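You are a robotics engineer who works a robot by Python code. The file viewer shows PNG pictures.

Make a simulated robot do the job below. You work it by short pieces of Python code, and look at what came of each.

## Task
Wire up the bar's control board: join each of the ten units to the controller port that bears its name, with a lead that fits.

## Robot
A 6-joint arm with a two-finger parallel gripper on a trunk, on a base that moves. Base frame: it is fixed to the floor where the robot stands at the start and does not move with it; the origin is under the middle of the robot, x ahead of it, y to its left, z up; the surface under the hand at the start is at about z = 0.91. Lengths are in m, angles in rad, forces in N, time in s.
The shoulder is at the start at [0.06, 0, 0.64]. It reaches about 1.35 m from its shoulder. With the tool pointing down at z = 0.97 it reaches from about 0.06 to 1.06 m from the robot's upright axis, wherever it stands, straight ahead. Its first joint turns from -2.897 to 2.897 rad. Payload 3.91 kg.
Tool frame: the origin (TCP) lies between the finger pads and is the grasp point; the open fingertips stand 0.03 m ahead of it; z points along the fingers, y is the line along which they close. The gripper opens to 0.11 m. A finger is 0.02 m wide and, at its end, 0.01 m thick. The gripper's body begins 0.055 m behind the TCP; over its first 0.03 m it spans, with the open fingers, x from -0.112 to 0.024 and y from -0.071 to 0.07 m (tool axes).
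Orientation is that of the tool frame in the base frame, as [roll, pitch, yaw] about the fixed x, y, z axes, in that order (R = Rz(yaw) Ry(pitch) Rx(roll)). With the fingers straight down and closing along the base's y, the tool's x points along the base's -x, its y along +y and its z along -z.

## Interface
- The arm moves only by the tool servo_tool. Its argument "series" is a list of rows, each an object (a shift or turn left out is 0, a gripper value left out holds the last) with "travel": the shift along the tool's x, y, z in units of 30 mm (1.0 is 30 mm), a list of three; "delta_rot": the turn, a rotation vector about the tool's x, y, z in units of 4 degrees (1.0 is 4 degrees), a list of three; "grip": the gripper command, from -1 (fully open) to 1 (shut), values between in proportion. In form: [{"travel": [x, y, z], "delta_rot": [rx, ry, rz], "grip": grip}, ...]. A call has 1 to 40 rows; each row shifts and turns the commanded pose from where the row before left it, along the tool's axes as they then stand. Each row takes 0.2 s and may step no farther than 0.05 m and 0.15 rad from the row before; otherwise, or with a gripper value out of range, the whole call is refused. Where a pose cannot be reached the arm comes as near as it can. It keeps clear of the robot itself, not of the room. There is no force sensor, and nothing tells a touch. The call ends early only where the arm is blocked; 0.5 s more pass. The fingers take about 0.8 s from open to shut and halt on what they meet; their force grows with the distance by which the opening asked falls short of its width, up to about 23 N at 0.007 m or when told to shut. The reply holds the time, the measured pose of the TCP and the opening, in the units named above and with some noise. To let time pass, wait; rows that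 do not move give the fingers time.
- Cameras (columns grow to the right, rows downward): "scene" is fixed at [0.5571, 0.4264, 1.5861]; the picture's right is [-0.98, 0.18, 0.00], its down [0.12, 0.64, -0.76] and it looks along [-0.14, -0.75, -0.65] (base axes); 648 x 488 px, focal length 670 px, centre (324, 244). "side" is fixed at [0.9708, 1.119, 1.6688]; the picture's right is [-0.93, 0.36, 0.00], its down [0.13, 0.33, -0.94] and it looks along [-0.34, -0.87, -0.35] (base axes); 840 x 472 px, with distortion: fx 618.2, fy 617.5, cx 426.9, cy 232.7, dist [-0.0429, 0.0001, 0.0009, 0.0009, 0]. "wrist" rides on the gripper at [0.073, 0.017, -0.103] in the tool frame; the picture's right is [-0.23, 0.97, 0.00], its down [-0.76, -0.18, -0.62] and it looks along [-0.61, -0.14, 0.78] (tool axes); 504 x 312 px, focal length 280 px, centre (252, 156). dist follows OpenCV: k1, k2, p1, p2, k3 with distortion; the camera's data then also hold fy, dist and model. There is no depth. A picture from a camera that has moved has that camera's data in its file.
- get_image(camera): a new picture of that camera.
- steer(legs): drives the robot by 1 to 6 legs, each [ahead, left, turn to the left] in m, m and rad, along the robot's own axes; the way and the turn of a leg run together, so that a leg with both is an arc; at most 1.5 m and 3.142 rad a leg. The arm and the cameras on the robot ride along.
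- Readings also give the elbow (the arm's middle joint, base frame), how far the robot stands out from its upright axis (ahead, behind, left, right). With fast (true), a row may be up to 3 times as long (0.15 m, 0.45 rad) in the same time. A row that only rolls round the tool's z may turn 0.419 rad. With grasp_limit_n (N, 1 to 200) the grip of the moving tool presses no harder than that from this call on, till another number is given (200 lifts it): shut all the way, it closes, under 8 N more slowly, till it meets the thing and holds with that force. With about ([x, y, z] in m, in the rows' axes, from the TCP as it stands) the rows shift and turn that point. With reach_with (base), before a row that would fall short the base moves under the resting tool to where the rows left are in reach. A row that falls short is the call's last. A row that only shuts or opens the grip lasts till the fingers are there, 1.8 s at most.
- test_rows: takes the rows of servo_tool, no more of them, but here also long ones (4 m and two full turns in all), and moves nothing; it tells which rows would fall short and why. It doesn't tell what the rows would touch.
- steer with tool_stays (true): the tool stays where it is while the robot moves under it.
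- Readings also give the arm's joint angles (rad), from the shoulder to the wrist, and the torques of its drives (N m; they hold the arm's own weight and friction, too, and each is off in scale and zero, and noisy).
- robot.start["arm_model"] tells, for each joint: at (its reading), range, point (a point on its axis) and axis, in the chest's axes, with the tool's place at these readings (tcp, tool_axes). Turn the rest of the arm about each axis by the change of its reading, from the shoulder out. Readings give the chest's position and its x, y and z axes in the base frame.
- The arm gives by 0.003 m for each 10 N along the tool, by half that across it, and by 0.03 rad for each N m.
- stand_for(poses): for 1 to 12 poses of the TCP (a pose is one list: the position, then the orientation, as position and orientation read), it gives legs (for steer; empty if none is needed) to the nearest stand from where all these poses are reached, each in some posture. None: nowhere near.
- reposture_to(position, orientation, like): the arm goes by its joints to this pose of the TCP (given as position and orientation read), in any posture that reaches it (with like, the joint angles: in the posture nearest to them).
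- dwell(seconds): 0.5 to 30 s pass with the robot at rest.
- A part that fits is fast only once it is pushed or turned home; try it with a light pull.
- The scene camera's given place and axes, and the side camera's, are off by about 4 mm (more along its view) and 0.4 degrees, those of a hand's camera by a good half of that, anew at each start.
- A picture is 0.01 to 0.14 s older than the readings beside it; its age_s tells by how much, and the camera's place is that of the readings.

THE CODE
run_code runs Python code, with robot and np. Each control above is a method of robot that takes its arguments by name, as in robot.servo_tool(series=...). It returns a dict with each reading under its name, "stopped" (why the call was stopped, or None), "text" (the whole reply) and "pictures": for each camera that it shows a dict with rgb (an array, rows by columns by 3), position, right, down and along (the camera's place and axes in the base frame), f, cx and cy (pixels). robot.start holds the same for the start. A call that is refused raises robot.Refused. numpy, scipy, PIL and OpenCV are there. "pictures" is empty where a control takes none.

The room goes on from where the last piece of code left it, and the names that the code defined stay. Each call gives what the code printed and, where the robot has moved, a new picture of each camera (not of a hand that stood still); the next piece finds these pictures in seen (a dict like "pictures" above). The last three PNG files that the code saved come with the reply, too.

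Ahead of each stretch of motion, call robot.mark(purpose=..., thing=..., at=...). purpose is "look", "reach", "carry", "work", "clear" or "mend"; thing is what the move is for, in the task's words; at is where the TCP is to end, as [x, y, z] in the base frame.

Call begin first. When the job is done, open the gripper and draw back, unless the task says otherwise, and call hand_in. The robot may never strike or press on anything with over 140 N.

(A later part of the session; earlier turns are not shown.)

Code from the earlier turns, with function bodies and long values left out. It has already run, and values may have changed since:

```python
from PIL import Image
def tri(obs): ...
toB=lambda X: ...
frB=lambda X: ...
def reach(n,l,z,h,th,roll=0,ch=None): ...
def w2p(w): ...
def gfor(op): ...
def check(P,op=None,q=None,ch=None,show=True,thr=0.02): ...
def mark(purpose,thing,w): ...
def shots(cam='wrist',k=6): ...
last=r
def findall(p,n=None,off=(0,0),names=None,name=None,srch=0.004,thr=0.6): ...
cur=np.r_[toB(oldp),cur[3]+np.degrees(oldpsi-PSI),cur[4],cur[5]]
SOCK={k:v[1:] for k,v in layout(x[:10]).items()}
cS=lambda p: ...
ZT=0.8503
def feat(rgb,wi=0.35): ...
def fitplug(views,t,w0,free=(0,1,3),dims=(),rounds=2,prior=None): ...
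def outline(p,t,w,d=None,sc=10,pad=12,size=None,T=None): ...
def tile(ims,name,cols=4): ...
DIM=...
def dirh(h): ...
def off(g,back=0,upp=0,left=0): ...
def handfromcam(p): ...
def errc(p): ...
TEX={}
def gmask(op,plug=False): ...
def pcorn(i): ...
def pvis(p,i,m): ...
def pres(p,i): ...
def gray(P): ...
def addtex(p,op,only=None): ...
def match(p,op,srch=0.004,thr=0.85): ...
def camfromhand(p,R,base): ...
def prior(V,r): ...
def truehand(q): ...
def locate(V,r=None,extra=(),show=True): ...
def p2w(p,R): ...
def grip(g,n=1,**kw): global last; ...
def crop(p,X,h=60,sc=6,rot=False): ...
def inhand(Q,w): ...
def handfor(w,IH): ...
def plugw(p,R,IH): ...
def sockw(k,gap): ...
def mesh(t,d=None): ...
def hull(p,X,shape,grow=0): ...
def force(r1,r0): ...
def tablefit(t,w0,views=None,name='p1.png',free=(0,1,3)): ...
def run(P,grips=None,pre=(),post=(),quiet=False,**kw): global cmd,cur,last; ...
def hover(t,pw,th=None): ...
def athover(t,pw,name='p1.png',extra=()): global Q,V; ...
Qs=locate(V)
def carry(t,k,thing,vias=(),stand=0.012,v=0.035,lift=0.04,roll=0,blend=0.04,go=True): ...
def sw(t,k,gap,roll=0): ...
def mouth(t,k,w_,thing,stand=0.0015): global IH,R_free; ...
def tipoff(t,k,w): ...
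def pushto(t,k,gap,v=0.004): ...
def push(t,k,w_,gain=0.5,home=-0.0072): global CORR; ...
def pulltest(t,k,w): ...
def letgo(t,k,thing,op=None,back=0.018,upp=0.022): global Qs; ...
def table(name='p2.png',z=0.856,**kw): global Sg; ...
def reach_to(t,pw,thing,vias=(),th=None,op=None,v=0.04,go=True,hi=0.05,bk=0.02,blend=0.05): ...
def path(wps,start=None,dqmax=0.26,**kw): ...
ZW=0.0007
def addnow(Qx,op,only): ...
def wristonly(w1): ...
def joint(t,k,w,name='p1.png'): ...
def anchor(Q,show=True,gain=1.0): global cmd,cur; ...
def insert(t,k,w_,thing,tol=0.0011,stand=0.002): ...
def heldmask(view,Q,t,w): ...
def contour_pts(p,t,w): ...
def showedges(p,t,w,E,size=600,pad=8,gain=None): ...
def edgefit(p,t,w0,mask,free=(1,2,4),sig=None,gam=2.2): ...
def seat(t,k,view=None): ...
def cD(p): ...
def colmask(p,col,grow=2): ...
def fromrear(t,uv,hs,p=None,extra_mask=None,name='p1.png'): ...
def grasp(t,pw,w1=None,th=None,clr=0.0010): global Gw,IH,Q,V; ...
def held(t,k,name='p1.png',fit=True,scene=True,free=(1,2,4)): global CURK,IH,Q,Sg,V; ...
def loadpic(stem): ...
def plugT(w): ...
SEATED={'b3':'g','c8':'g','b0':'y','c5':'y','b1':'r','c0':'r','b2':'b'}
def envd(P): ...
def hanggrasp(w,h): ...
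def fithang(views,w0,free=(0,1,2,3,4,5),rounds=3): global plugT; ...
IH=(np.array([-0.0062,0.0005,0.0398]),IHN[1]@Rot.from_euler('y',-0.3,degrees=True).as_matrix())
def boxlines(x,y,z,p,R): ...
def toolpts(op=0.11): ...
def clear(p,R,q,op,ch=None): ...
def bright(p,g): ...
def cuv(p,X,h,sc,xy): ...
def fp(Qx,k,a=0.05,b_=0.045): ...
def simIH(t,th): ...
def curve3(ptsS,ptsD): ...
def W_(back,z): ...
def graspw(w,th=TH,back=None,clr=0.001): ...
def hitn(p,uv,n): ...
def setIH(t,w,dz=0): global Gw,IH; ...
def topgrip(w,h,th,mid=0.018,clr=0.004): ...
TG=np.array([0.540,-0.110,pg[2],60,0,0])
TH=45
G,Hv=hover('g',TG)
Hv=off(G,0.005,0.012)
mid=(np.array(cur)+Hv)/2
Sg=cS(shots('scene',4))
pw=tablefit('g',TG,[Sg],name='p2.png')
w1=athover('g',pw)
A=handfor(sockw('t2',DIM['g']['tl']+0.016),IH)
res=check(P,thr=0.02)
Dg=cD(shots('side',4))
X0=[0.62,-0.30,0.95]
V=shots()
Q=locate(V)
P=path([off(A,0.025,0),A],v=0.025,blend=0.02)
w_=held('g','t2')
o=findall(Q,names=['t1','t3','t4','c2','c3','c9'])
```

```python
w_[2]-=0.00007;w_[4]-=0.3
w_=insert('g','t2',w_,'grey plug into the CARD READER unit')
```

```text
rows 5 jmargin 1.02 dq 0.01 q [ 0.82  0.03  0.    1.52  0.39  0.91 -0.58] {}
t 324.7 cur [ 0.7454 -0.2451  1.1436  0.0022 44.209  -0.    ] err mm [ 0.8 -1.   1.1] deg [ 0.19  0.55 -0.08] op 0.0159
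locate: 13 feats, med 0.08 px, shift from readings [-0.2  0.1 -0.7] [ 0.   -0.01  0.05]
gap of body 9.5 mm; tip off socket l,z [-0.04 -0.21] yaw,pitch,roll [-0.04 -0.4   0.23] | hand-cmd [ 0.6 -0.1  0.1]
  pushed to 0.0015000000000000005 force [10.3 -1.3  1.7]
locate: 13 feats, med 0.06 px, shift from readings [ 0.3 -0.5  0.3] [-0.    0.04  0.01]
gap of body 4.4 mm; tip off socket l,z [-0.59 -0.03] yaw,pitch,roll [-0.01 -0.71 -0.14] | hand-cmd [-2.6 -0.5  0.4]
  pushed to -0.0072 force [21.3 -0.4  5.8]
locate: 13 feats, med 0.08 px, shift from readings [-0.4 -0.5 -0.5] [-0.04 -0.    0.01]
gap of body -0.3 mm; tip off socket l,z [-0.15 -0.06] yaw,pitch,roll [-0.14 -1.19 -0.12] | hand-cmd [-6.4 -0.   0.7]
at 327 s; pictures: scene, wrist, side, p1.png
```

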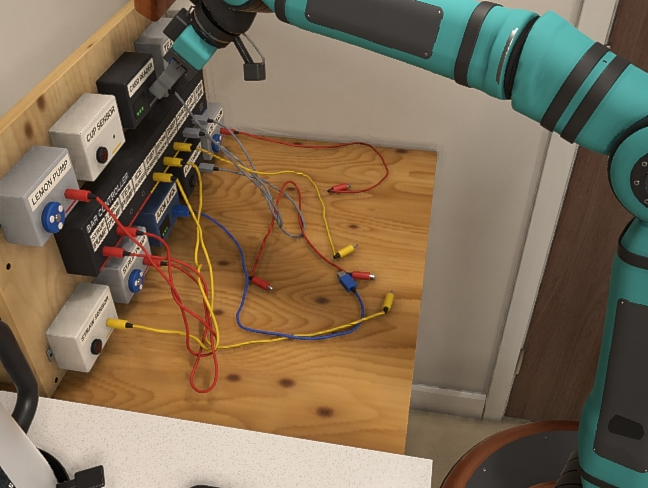

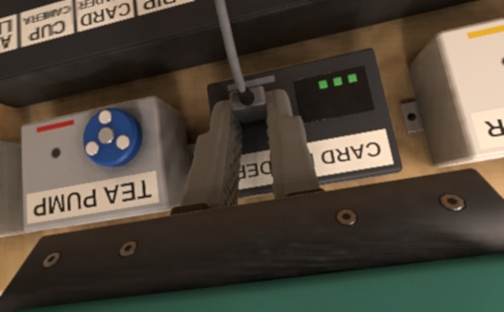

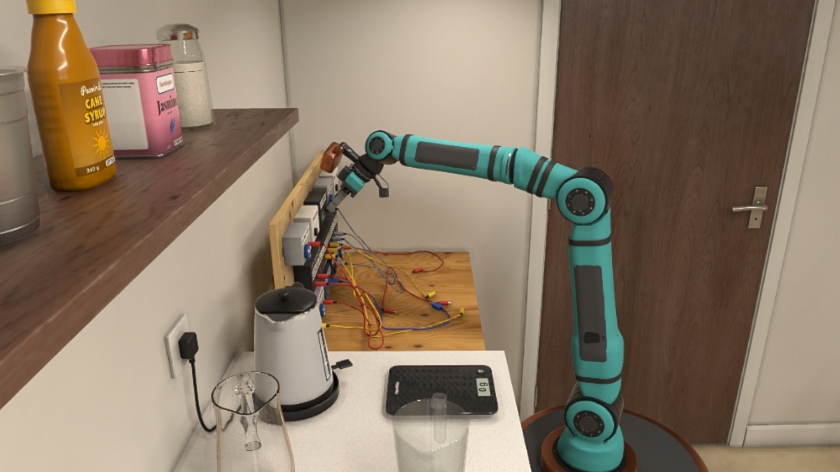

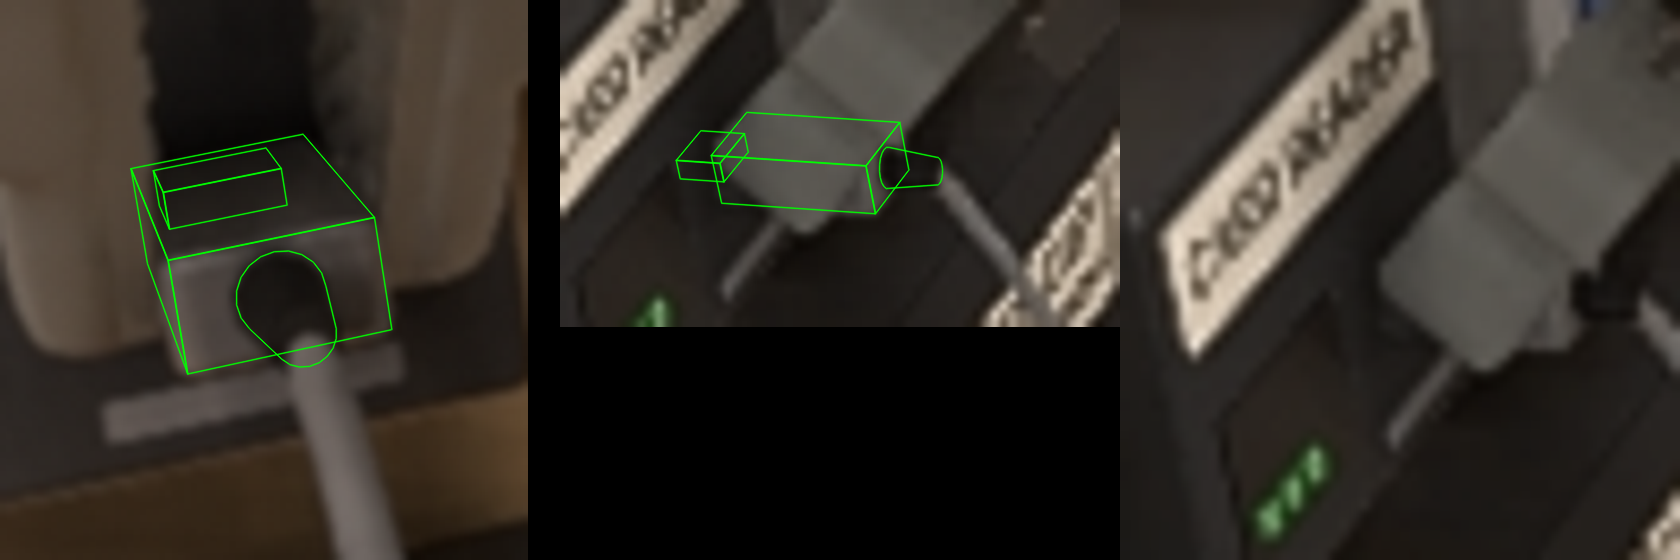

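```python
if pulltest('g','t2',w_):
    letgo('g','t2','grey plug in the CARD READER unit',op=0.0235,back=0.03,upp=0.026);SEATED['t2']='g';CURK=None
    print(addtex(Qs,0.0235,only=['t2','t3','t4']))
table();Dg=cD(shots('side',4));X0=[0.58,-0.27,0.88]
tile([crop(Sg,frB(X0),80,7)],'p1.png',2);tile([crop(Dg,frB(X0),50,11)],'p3.png',2)
```

```text
pull: force [ 0.6  0.3 -2.4]
locate: 11 feats, med 0.08 px, shift from readings [-0.3  0.1 -0.5] [ 0.14 -0.08 -0.02]
gap of body -0.3 mm; tip off socket l,z [-0.05  0.17] yaw,pitch,roll [-0.08 -0.21 -0.2 ] | hand-cmd [1.6 0.1 0.3]
  came out by -0.02 mm
locate: 16 feats, med 0.11 px, shift from readings [ 0.  -0.  -0.8] [-0.04 -0.14 -0.04]
seated plug off [ 0.    0.04  0.13 -0.16  2.    0.  ] cost 0.99
4
at 331 s; pictures: scene, wrist, side, p2.png, p1.png, p3.png
```

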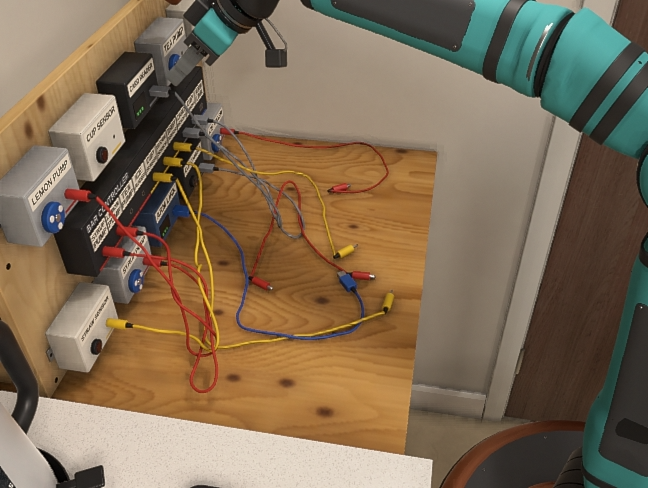

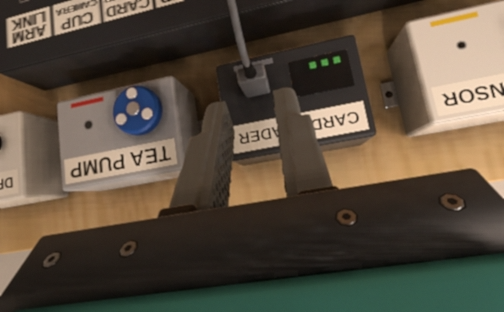

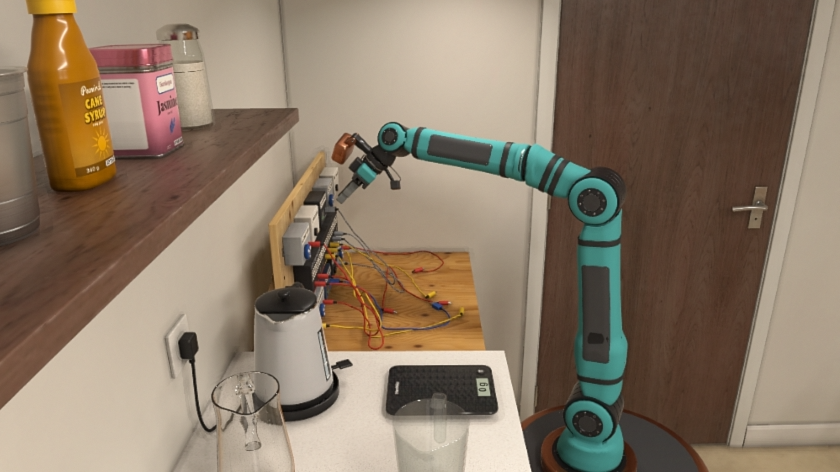

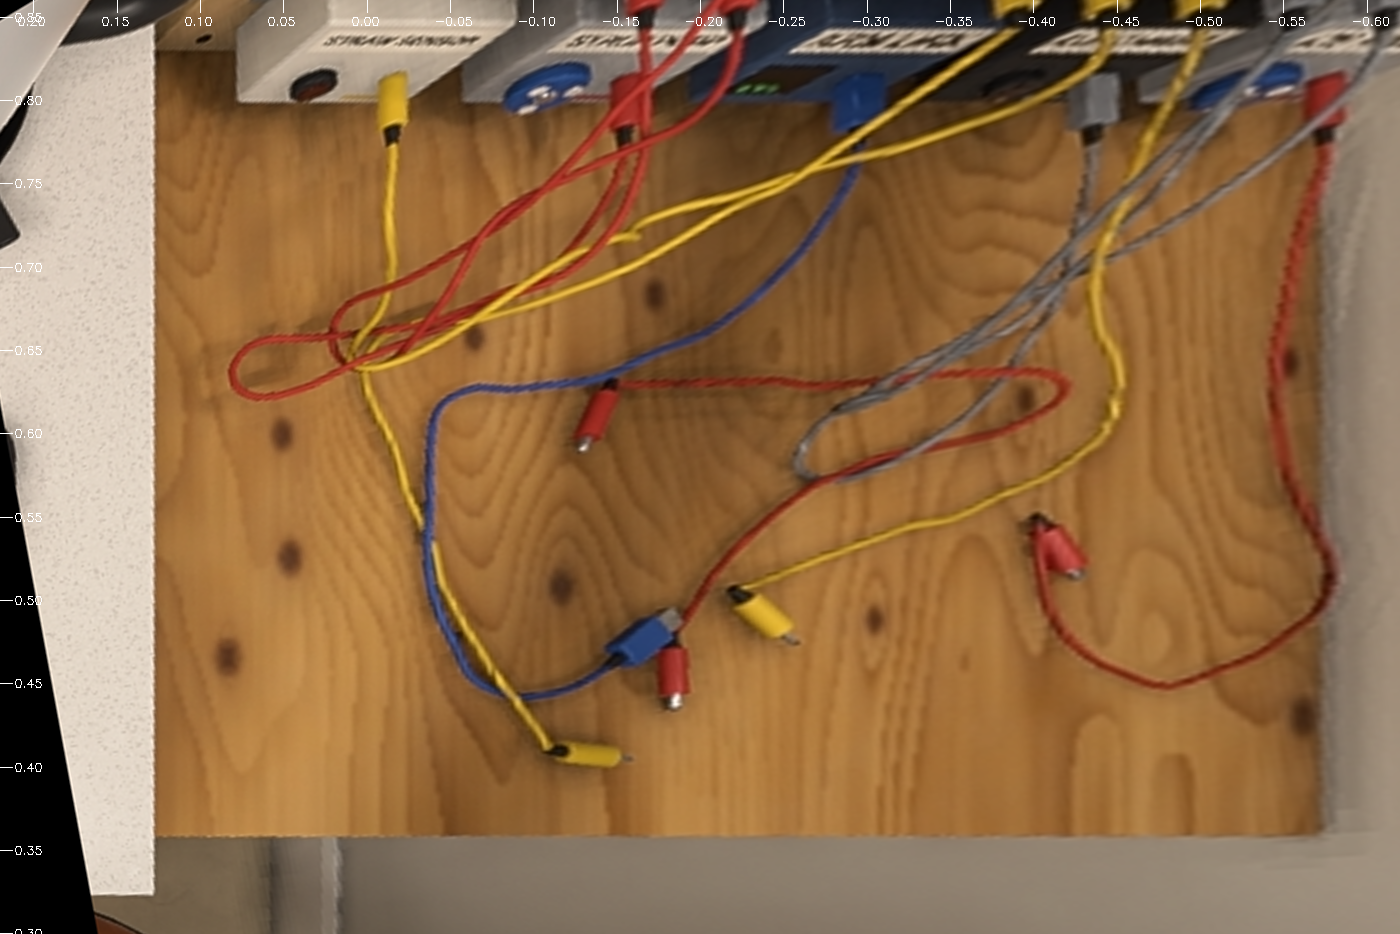

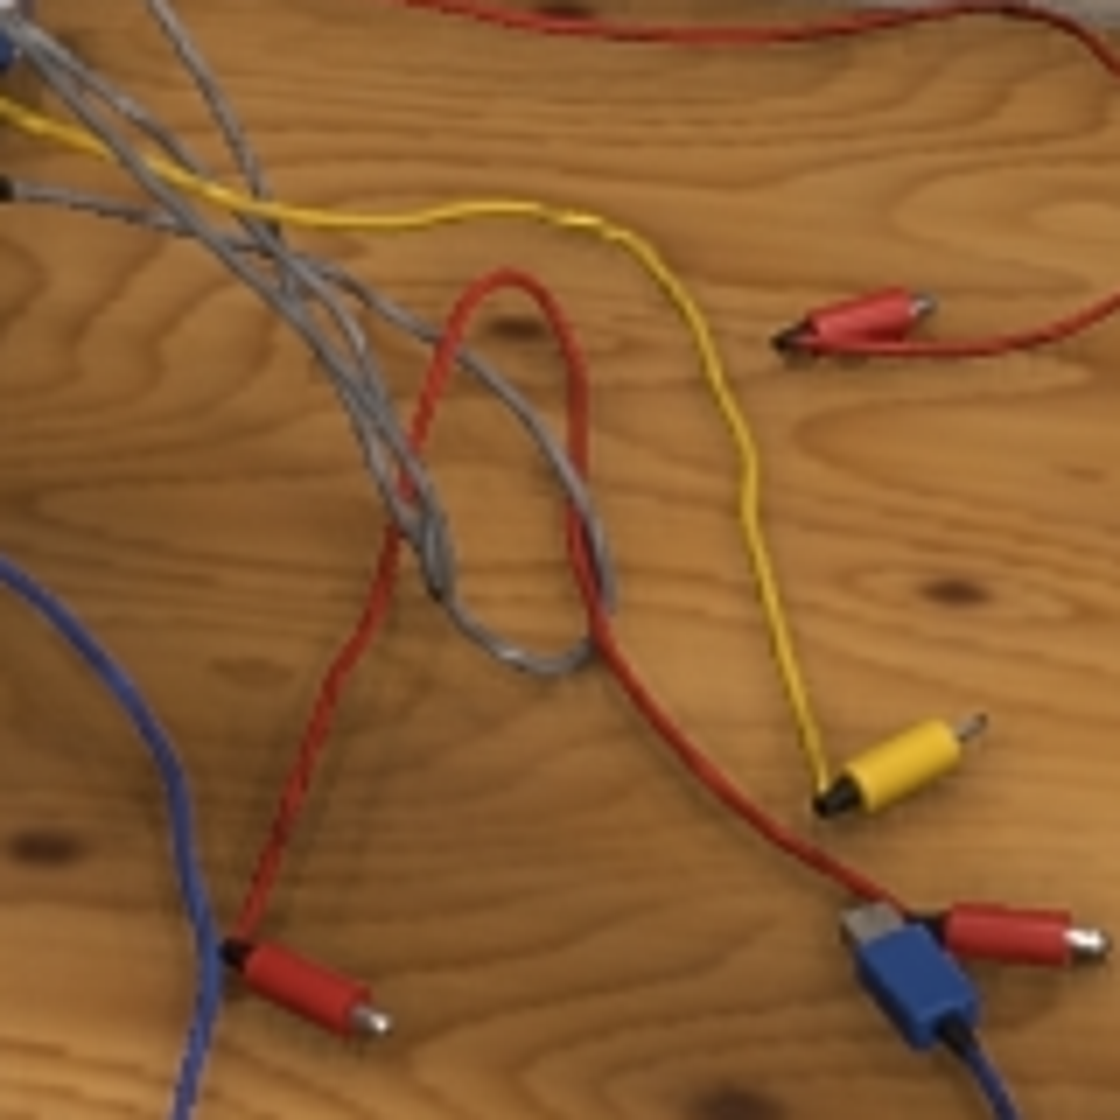

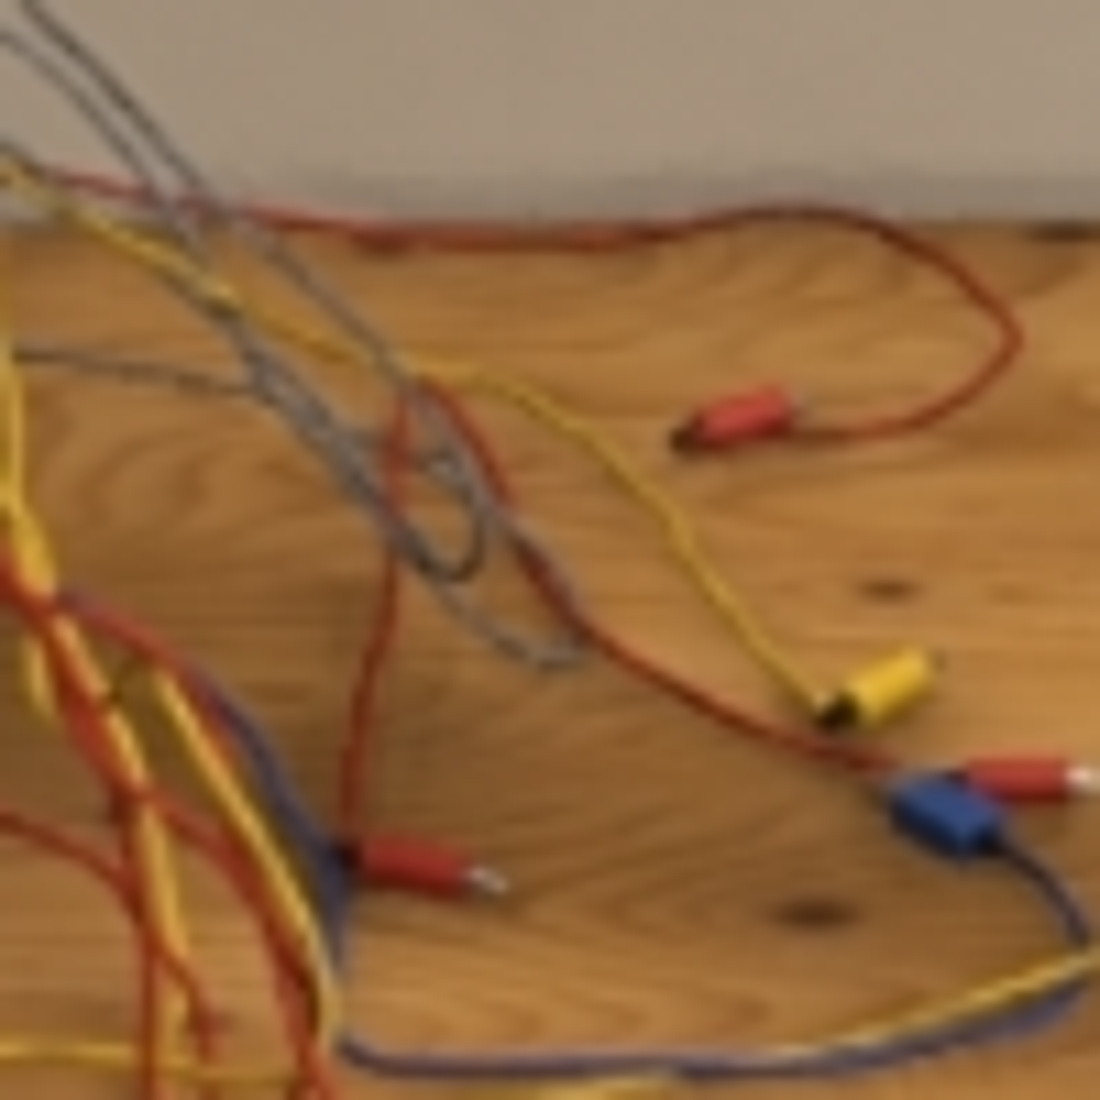

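```python
pw=tablefit('y',[0.483,-0.248,-130],[Sg,Dg],name='p1.png')
for th in (45,35,30):
    ih=simIH('y',th);A=handfor(sockw('t4',-0.001),ih);q,e=reach(*A[:5]);p,R=w2p(A);c=clear(p,R,q,0.012)
    print(th,A.round(3),q.round(2),{k:round(float(v),4) for k,v in c.items() if v<0.02})
    G=graspw(pw,th);p,R=w2p(G);T=toolpts(0.02);print('   ',reach(*G[:5])[0].round(2),{k:(toB(T[k]@R.T+p).min(0).round(3).tolist(),toB(T[k]@R.T+p).max(0).round(3).tolist()) for k in('body','cam')})
X0=[0.58,-0.27,0.88]
for nm,a,b_ in [('H apex',(545,668),(548,660)),('I bottom',(437,595),(447,575)),('B apex',(508,275),(420,380))]:
    X,e=tri([(Sg,cuv(Sg,X0,80,7,a)),(Dg,cuv(Dg,X0,50,11,b_))]);print(nm,toB(X),e)
S_=[cuv(Sg,X0,80,7,p) for p in[(823,790),(808,730),(790,670),(770,600),(750,510),(712,370),(660,265),(600,222)]]
D_=[cuv(Dg,X0,50,11,p) for p in[(830,712),(780,665),(720,600),(685,535),(640,475),(580,425),(510,385),(430,370),(360,355)]]
C=curve3(S_,D_);d=C-pw[:3];print(np.c_[C,d@dirh(pw[3]),d@dirh(pw[3]+90)].round(4))
```

```text
plug y [   0.4826   -0.246     0.8563 -130.139     0.        0.    ] cost 2.14
45 [ 0.756 -0.509  1.142  0.    44.7    0.   ] [ 1.13  0.31  0.    1.16  0.57  1.12 -0.87] {('fing', 'board'): 0.0035, ('fing', 'knobs'): 0.006, ('body', 'wall'): 0.0181, ('brown', 'wall'): 0.0148, ('wrist', 'wall'): 0.0164}
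    [ 0.6   0.    0.    2.04 -0.69  1.53  2.22] {'body': ([0.474, -0.241, 0.902], [0.606, -0.114, 0.993]), 'cam': ([0.588, -0.147, 0.889], [0.632, -0.105, 0.914])}
35 [ 0.759 -0.509  1.144  0.    34.7    0.   ] [ 1.1   0.37  0.    1.03  0.41  1.29 -0.76] {('fing', 'board'): 0.0035, ('fing', 'knobs'): 0.006, ('body', 'wall'): 0.0181, ('brown', 'wall'): 0.0148, ('wrist', 'wall'): 0.015}
    [ 0.65 -0.03  0.    2.03 -0.56  1.44  2.14] {'body': ([0.466, -0.251, 0.913], [0.597, -0.125, 1.0]), 'cam': ([0.582, -0.155, 0.913], [0.626, -0.111, 0.942])}
30 [ 0.761 -0.509  1.145  0.    29.7    0.   ] [ 1.08  0.41  0.    0.96  0.34  1.38 -0.71] {('fing', 'board'): 0.0035, ('fing', 'knobs'): 0.006, ('body', 'wall'): 0.0181, ('brown', 'wall'): 0.0148, ('wrist', 'wall'): 0.0145}
    [ 0.68 -0.05  0.    2.03 -0.49  1.4   2.1 ] {'body': ([0.461, -0.256, 0.918], [0.592, -0.132, 1.003]), 'cam': ([0.577, -0.161, 0.924], [0.622, -0.115, 0.955])}
H apex [ 0.5827 -0.2606  0.8537] [array([0.1, 0.1]), array([-0.1, -0.1])]
I bottom [ 0.6071 -0.2493  0.8835] [array([-0.7, -0.6]), array([0.4, 0.3])]
B apex [ 0.622  -0.3893  0.8789] [array([-0.7, -0.6]), array([0.4, 0.3])]
[[ 0.5075 -0.2256  0.8559 -0.0317  0.0059]
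 [ 0.5158 -0.2509  0.8522 -0.0177  0.0286]
 [ 0.5245 -0.2749  0.85   -0.0049  0.0507]
 [ 0.5347 -0.303   0.8484  0.01    0.0766]
 [ 0.5451 -0.3308  0.8544  0.0246  0.1025]
 [ 0.566  -0.3871  0.8555  0.0541  0.1548]
 [ 0.5911 -0.4403  0.8497  0.0786  0.2082]
 [ 0.6114 -0.4566  0.8506  0.078   0.2342]]
at 331 s; pictures: p1.png
```

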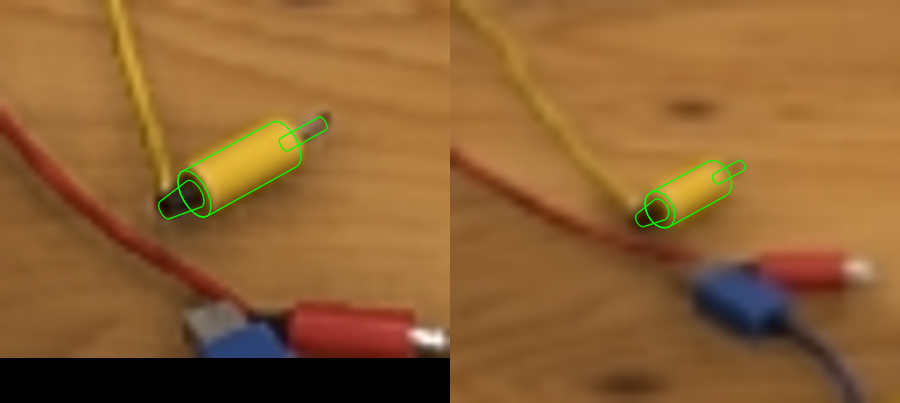

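```python
import inspect
print(cur, TH, SEATED, pw)
table()
```

```text
[ 0.7242 -0.2451  1.1696  0.0022 44.209  -0.    ] 45 {'b3': 'g', 'c8': 'g', 'b0': 'y', 'c5': 'y', 'b1': 'r', 'c0': 'r', 'b2': 'b', 'c7': 'g', 'c6': 'y', 'b4': 'r', 'c1': 'r', 't0': 'r', 'c4': 'y', 't2': 'g'} [   0.4826   -0.246     0.8563 -130.139     0.        0.    ]
at 331 s; pictures: p2.png
```

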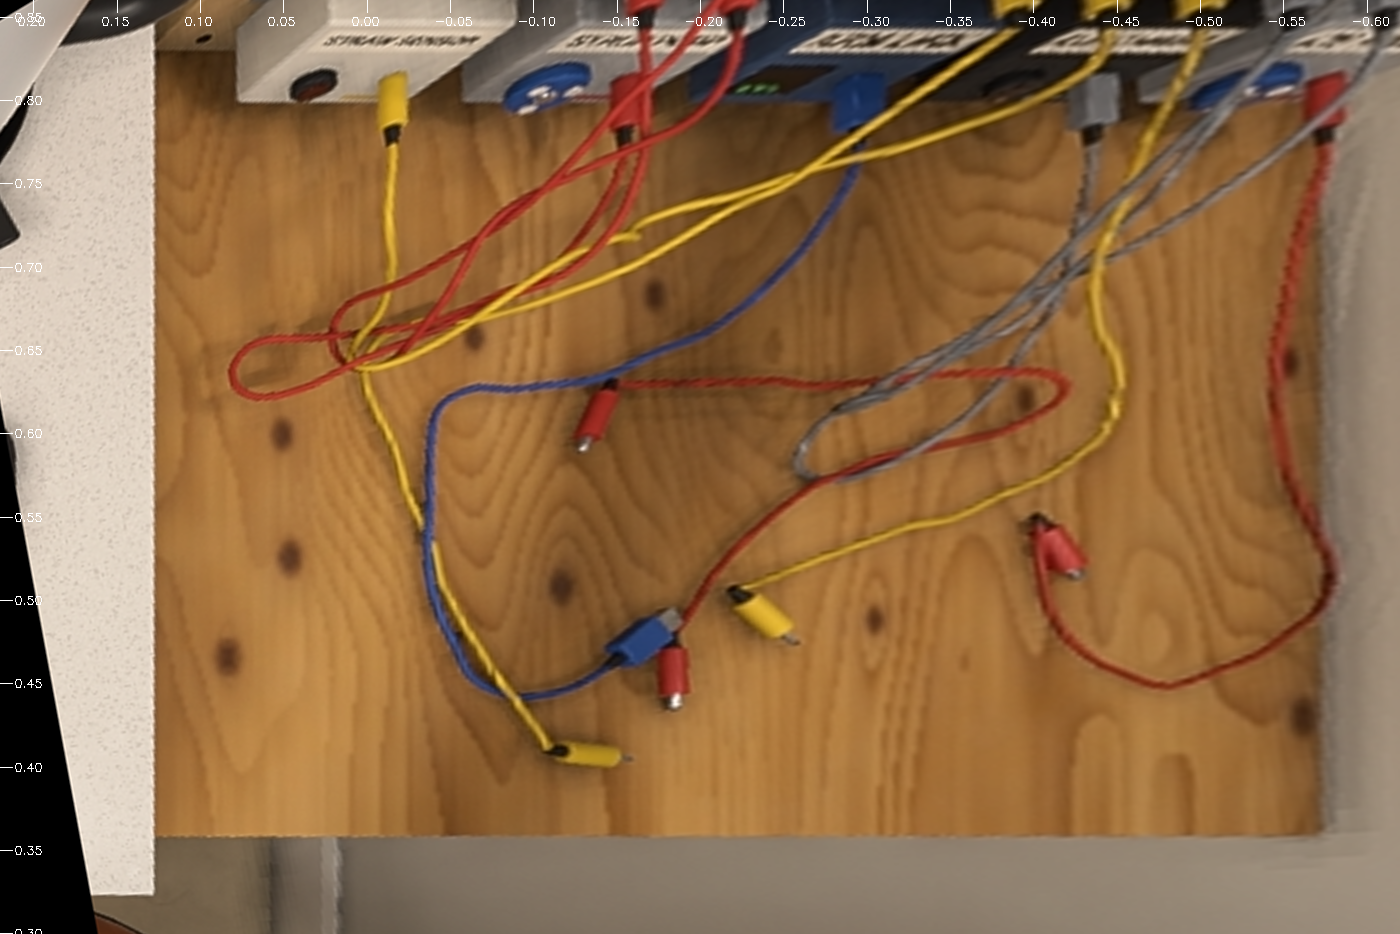

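```python
print(DIM)
from PIL import Image
Image.fromarray(np.clip(Sg['rgb'],0,255).astype('uint8')).resize((1296,976),Image.LANCZOS).save('p1.png')
Dg=cD(shots('side',4))
Image.fromarray(np.clip(Dg['rgb'],0,255).astype('uint8')).resize((1680,944),Image.LANCZOS).save('p3.png')
```

```text
{'g': {'L': 0.028, 'W': 0.016, 'H': 0.009, 'tl': 0.008, 'tw': 0.011, 'th': 0.0035, 'r0': 0.0069, 'r1': 0.0046, 'rl': 0.009, 'cd': 0.0039}, 'b': {'L': 0.028, 'W': 0.016, 'H': 0.012, 'tl': 0.011, 'tw': 0.0115, 'th': 0.0078, 'r0': 0.0069, 'r1': 0.0046, 'rl': 0.009, 'cd': 0.0039}, 'y': {'L': 0.028, 'W': 0.012, 'H': 0.012, 'tl': 0.012, 'tw': 0.0035, 'th': 0.0035, 'r0': 0.007, 'r1': 0.0046, 'rl': 0.009, 'cd': 0.0039}, 'r': {'L': 0.028, 'W': 0.012, 'H': 0.012, 'tl': 0.009, 'tw': 0.0055, 'th': 0.0055, 'r0': 0.007, 'r1': 0.0046, 'rl': 0.009, 'cd': 0.0039}}
at 331 s; pictures: p1.png, p3.png
```

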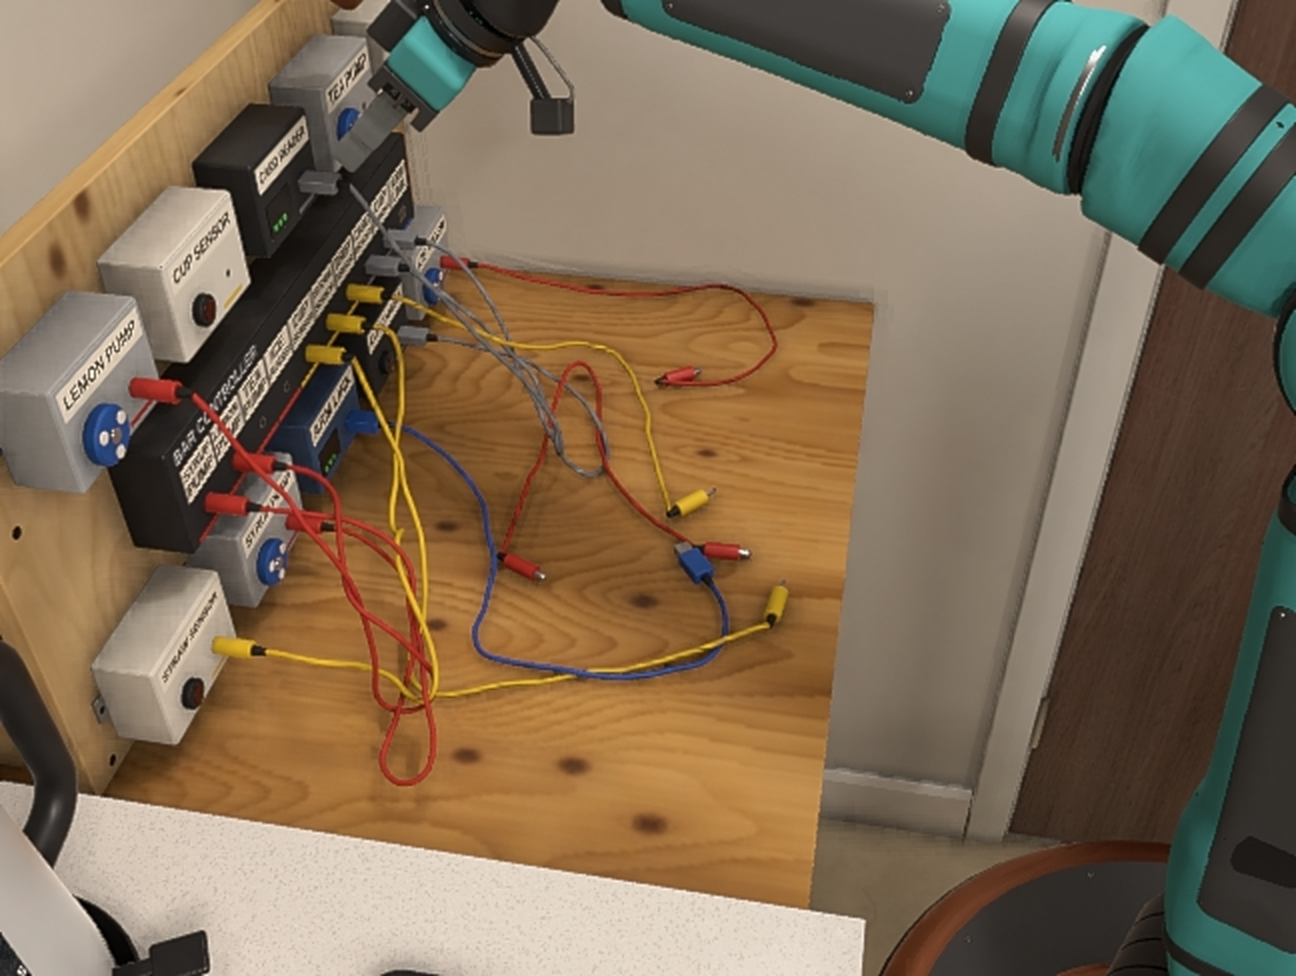

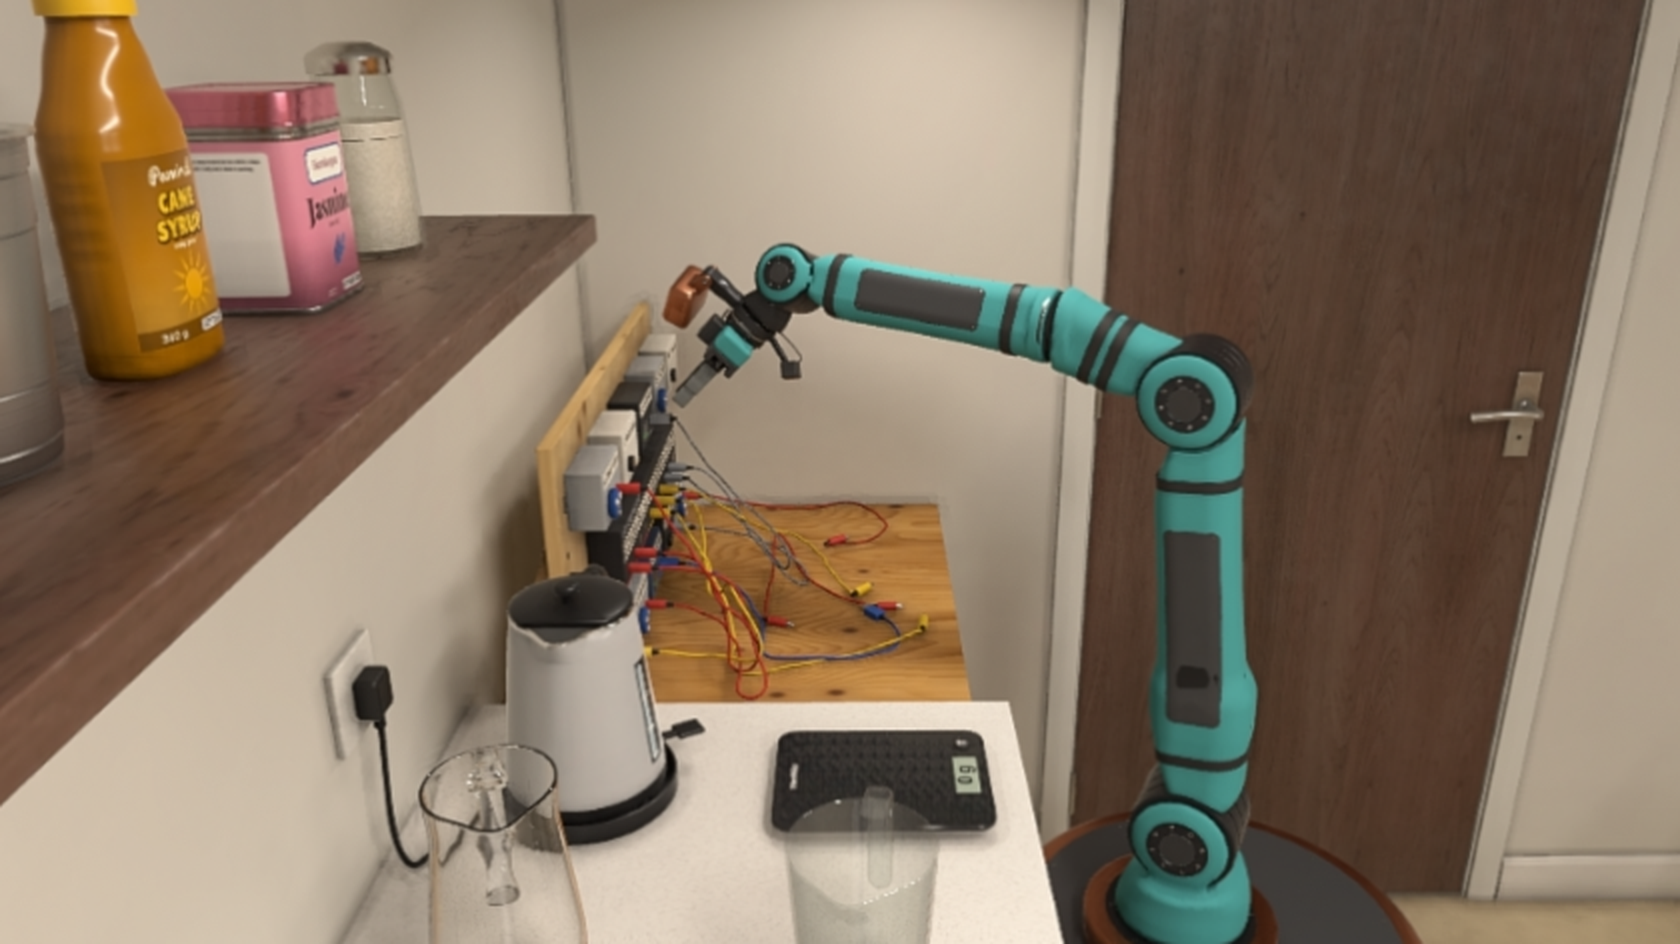

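```python
TH=33;t='y';thing='yellow lead plug for DRIP SENSOR'
pw=tablefit(t,[0.4826,-0.246,-130.1],[Sg,Dg],name=None)
vias=[[0.60,-0.24,1.13,-40,38,0]]
P=reach_to(t,pw,thing,vias=vias,go=False)
for w in P[::3]:
    p,R=w2p(w);print(w.round(3),toB(p+R@np.array([0.073,0.017,-0.103])).round(3))
reach_to(t,pw,thing,vias=vias)
w1=athover(t,pw)
```

```text
plug y [   0.4826   -0.246     0.8563 -130.1688    0.        0.    ] cost 2.15
rows 22 jmargin 0.47 dq 0.17 q [ 0.65 -0.04  0.    2.   -0.53  1.46  2.12] {}
[ 0.717 -0.245  1.167 -2.415 43.834 -0.   ] [ 0.593 -0.223  1.191]
[  0.659  -0.242   1.149 -21.06   40.94   -0.   ] [ 0.55  -0.182  1.179]
[  0.601  -0.239   1.125 -41.818  38.021  -0.   ] [ 0.522 -0.146  1.161]
[  0.58   -0.23    1.085 -62.743  36.739   0.   ] [ 0.54  -0.116  1.123]
[  0.561  -0.222   1.043 -83.676  35.578   0.   ] [ 0.565 -0.101  1.084]
[   0.542   -0.213    1.001 -104.609   34.417    0.   ] [ 0.589 -0.103  1.045]
[   0.523   -0.205    0.957 -125.543   33.257    0.   ] [ 0.605 -0.119  1.004]
[   0.507   -0.218    0.9   -130.169   33.       0.   ] [ 0.595 -0.139  0.947]
rows 22 jmargin 0.47 dq 0.17 q [ 0.65 -0.04  0.    2.   -0.53  1.46  2.12] {}
t 335.5 cur [   0.5066   -0.2176    0.8999 -130.1688   33.        0.    ] err mm [-1.4 -0.7  2.6] deg [-0.03  0.32 -0.07] op 0.0243
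locate: no features
wrist fit: along 3.3 left -0.1 mm, heading -131.3 (-1.1) cost 2.15 | hand-cmd [-1.7 -0.8  2.2]
at 335 s; pictures: scene, wrist, side, p1.png
```

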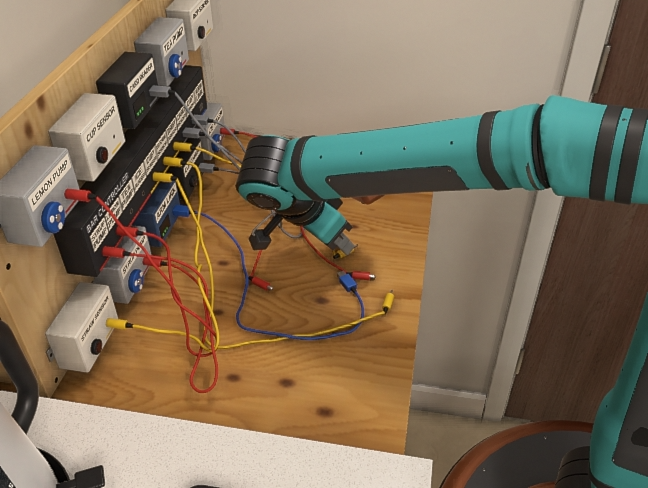

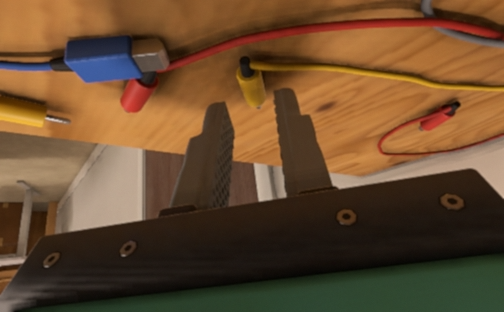

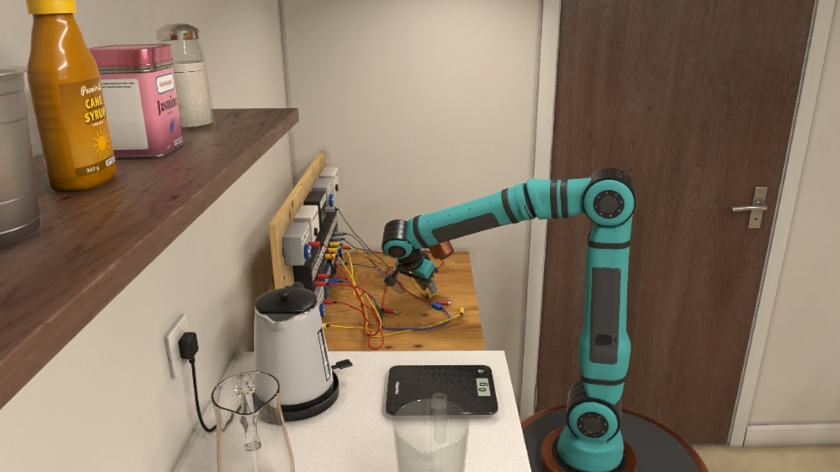

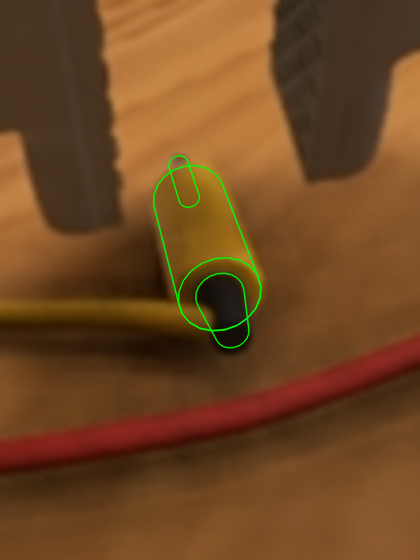

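```python
def onplane(p,uv,z):
    d=np.array(p['along'])+np.array(p['right'])*(uv[0]-p['cx'])/p['f']+np.array(p['down'])*(uv[1]-p['cy'])/p['f']
    o=np.array(p['position']);s=(z-o[2])/d[2];return toB(o+s*d)
im=Q['rgb'].astype(float)
for u in range(252,345,8):
    col=im[55:85,u];s=np.clip(col[:,1]-1.9*col[:,2]-0.25*col[:,0],0,None)**3;v=55+(s*np.arange(30)).sum()/s.sum()
    for z in (0.002,0.005):
        X=onplane(Q,(u,v),ZT+z)-w1[:3];print('%d %.1f z%.0f along %.1f left %.1f'%(u,v,z*1e3,X@dirh(w1[3])*1e3,X@dirh(w1[3]+90)*1e3),end=' | ')
    print()
Image.fromarray(np.clip(im[20:140,200:380],0,255).astype('uint8')).resize((1260,840),Image.BICUBIC).save('p1.png')
```

```text
252 74.4 z2 along -19.0 left 1.5 | 252 74.4 z5 along -23.3 left 1.9 | 
260 65.8 z2 along -25.2 left 7.1 | 260 65.8 z5 along -29.3 left 7.3 | 
268 66.3 z2 along -23.3 left 11.4 | 268 66.3 z5 along -27.5 left 11.4 | 
276 66.4 z2 along -21.6 left 15.7 | 276 66.4 z5 along -25.9 left 15.7 | 
284 66.4 z2 along -20.1 left 20.2 | 284 66.4 z5 along -24.4 left 20.0 | 
292 66.1 z2 along -18.9 left 24.7 | 292 66.1 z5 along -23.2 left 24.3 | 
300 65.8 z2 along -17.6 left 29.2 | 300 65.8 z5 along -21.9 left 28.7 | 
308 65.9 z2 along -15.9 left 33.8 | 308 65.9 z5 along -20.3 left 33.1 | 
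316 65.9 z2 along -14.3 left 38.4 | 316 65.9 z5 along -18.8 left 37.6 | 
324 66.1 z2 along -12.5 left 43.1 | 324 66.1 z5 along -17.0 left 42.2 | 
332 66.5 z2 along -10.5 left 47.9 | 332 66.5 z5 along -15.0 left 46.8 | 
340 67.2 z2 along -8.0 left 52.8 | 340 67.2 z5 along -12.7 left 51.6 |
at 335 s; pictures: p1.png
```

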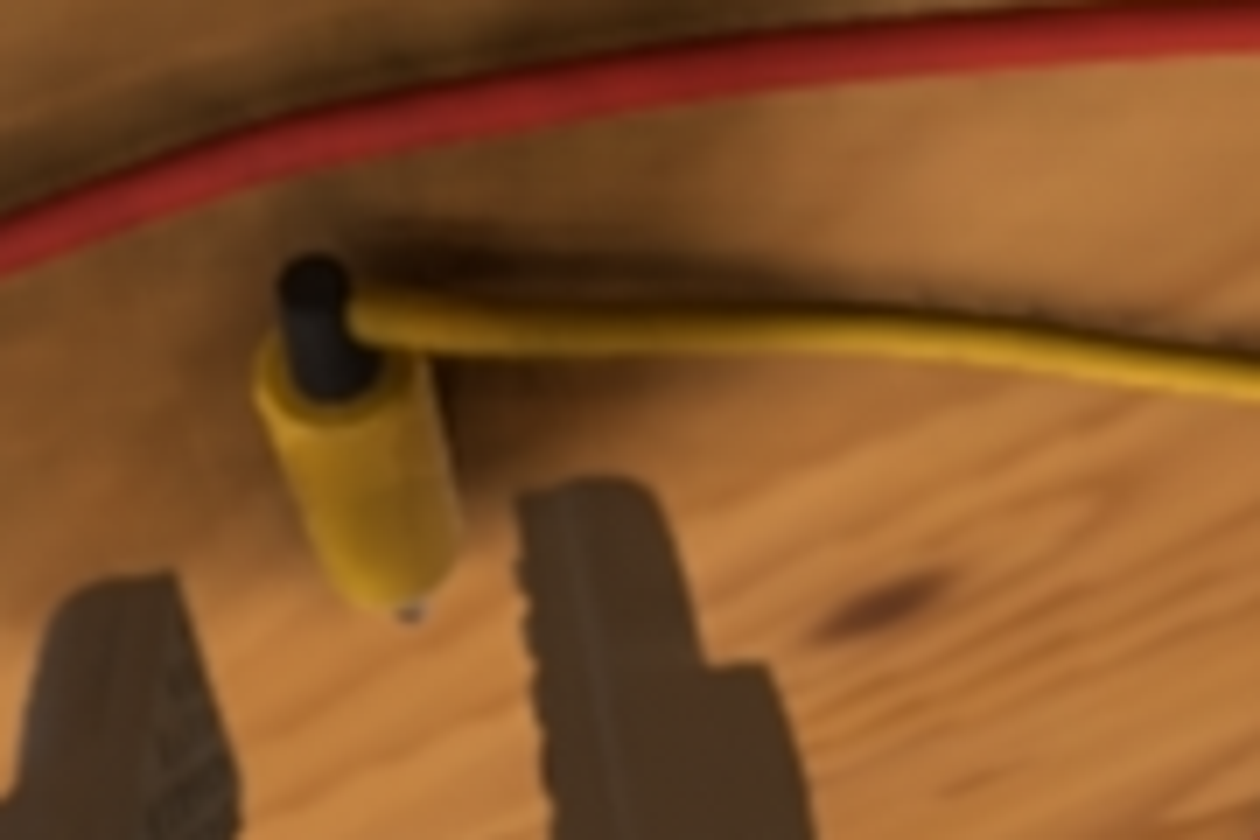

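```python
def grasp2(t,pw,w1,th=None,clr=0.0010,fwd=0.0,op=None,ahead=-0.001,side=0.0):
    global Q,V,IH,Gw
    w=np.array(pw,float);dz=0
    if w1 is not None:
        lf=dirh(pw[3]+90);al=(w1[:3]-pw[:3])@dirh(pw[3]);cam=toB(Q['position']);d=w1[:3]-cam;s_=al/(d@dirh(pw[3]));wf=w1[:3]-d*s_
        dz=float(np.clip(0.5*(wf[2]-w1[2]-ZW),-0.0008,0.0008));w[:3]+=lf*((wf-pw[:3])@lf);w[3]=0.3*pw[3]+0.7*w1[3];print('height corr %.1f mm'%(dz*1e3))
    anchor(Q,False);G=off(graspw(w,th or TH,clr=clr+dz),-fwd);P=path([off(G,-ahead,0.013,side),G],v=0.010,blend=0.005);check(P,thr=0.0001)
    run(P,grips=None if op is None else gfor(op),post=[{},{'grip':1.0}]);V=shots();Q=locate(V)
    if len(Q['obs'])>8: anchor(Q)
    setIH(t,w,dz)
    assert abs(last['opening']-DIM[t]['W'])<0.002
grasp2(t,pw,w1,fwd=0.001,op=0.018,ahead=0.001)
tile([outline(Q,t,Gw,size=560,pad=40)[::-1,::-1]],'p1.png',1)
```

```text
height corr 0.6 mm
rows 5 jmargin 0.54 dq 0.01 q [ 0.67 -0.04  0.    2.02 -0.53  1.43  2.14] {}
t 337.3 cur [   0.5012   -0.2249    0.8825 -130.9642   33.        0.    ] err mm [ 0.7  0.8 -0.7] deg [ 0.19  0.13 -0.13] op 0.0119
locate: no features
in hand [-0.0104  0.0006  0.0358] opening 0.0119
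at 337 s; pictures: scene, wrist, side, p1.png
```

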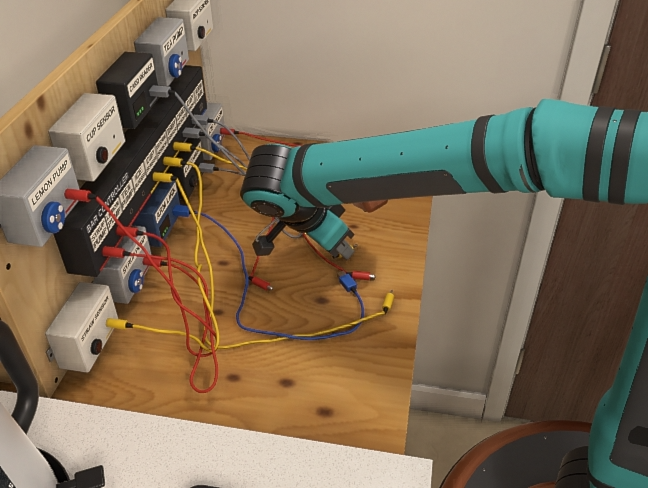

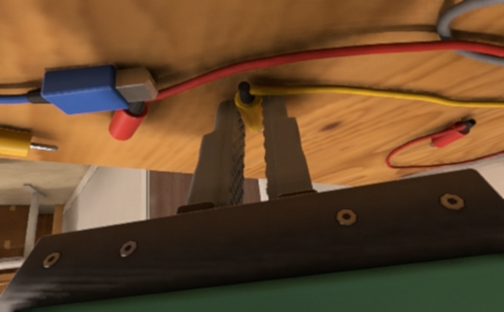

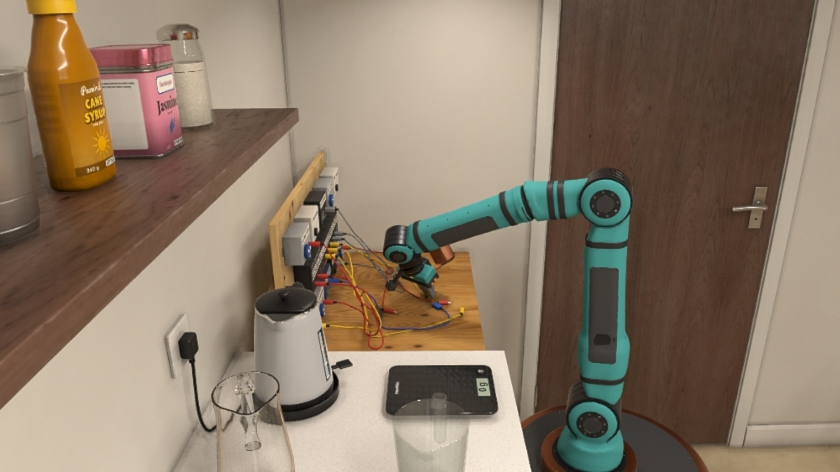

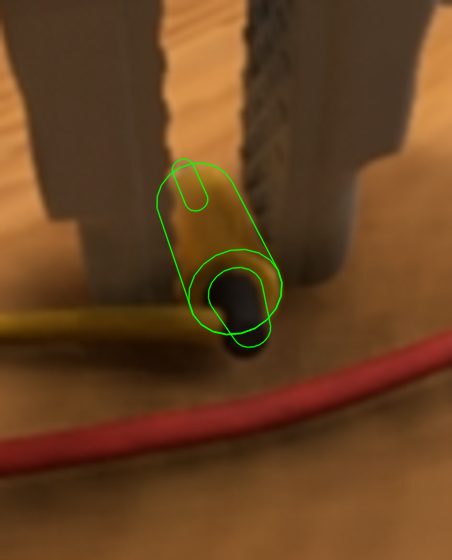

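```python
k='t4';thing='DRIP SENSOR lead'
vias=[[0.55,-0.30,1.06,-105,TH,0],[0.63,-0.46,1.14,-10,TH,0]]
P=carry(t,k,thing,vias=vias,lift=0.04,stand=0.016,go=False,blend=0.06)
for w in P[::3]:
    p,R=w2p(w);pl=plugw(p,R,IH);print(w.round(3),toB(p+R@np.array([0.073,0.017,-0.103])).round(3),'d c6 %.3f'%np.linalg.norm(pl[:3]-0.03*dirh(pl[3])-[0.76,SOCK['c6'][0],0.996]))
print(list(TEX.keys()) if 'TEX' in globals() and isinstance(TEX,dict) else None)
```

```text
rows 25 jmargin 0.52 dq 0.18 q [ 1.12  0.34  0.    1.06  0.39  1.32 -0.77] {}
[   0.501   -0.225    0.894 -130.964   33.       0.   ] [ 0.591 -0.147  0.941] d c6 0.294
[   0.52    -0.254    0.976 -120.865   33.       0.   ] [ 0.595 -0.162  1.023] d c6 0.245
[   0.55    -0.301    1.054 -103.24    33.       0.   ] [ 0.593 -0.191  1.101] d c6 0.212
[  0.569  -0.338   1.079 -82.666  33.      0.   ] [ 0.571 -0.219  1.125] d c6 0.205
[  0.586  -0.372   1.096 -62.092  33.      0.   ] [ 0.546 -0.261  1.143] d c6 0.206
[  0.603  -0.407   1.113 -41.519  33.      0.   ] [ 0.527 -0.316  1.16 ] d c6 0.216
[  0.621  -0.442   1.131 -20.945  33.      0.   ] [ 0.517 -0.384  1.177] d c6 0.233
[ 0.679 -0.493  1.143 -3.234 32.797  0.   ] [ 0.563 -0.47   1.19 ] d c6 0.251
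[ 0.732 -0.509  1.145  0.    32.7    0.   ] [ 0.615 -0.492  1.192] d c6 0.253
[0, 1, 2, 3, 4, 5, 6, 7, 8, 9, 10, 11, 12, 13, 14, 15, 16, 17, 18, 19, 20, 21, 22, 23, 24, 25, 26, 27, 28, 29, 30, 31, 32, 33, 34, 35, 36, 37, 38, 39, 40, 41, 42, 43, 44, 50, 51, 55, 57, 58, 70, 71, 72, 73, 74, 75, 76, 77, 78, 79, 94, 99, 100, 101, 102, 103, 108, 110, 111, 115, 116, 117, 118, 121, 122, 123, 124, 126, 129, 60, 61, 62, 65, 66, 67, 68, 80, 81, 82, 83, 84, 85, 86, 87, 88, 89, 104, 106, 109, 125, 140, 141, 142, 143, 144, 145, 146, 147, 148, 149, 54, 59, 112, 113, 95, 96, 119, 139]
at 337 s; pictures: none, as the robot has not moved
```

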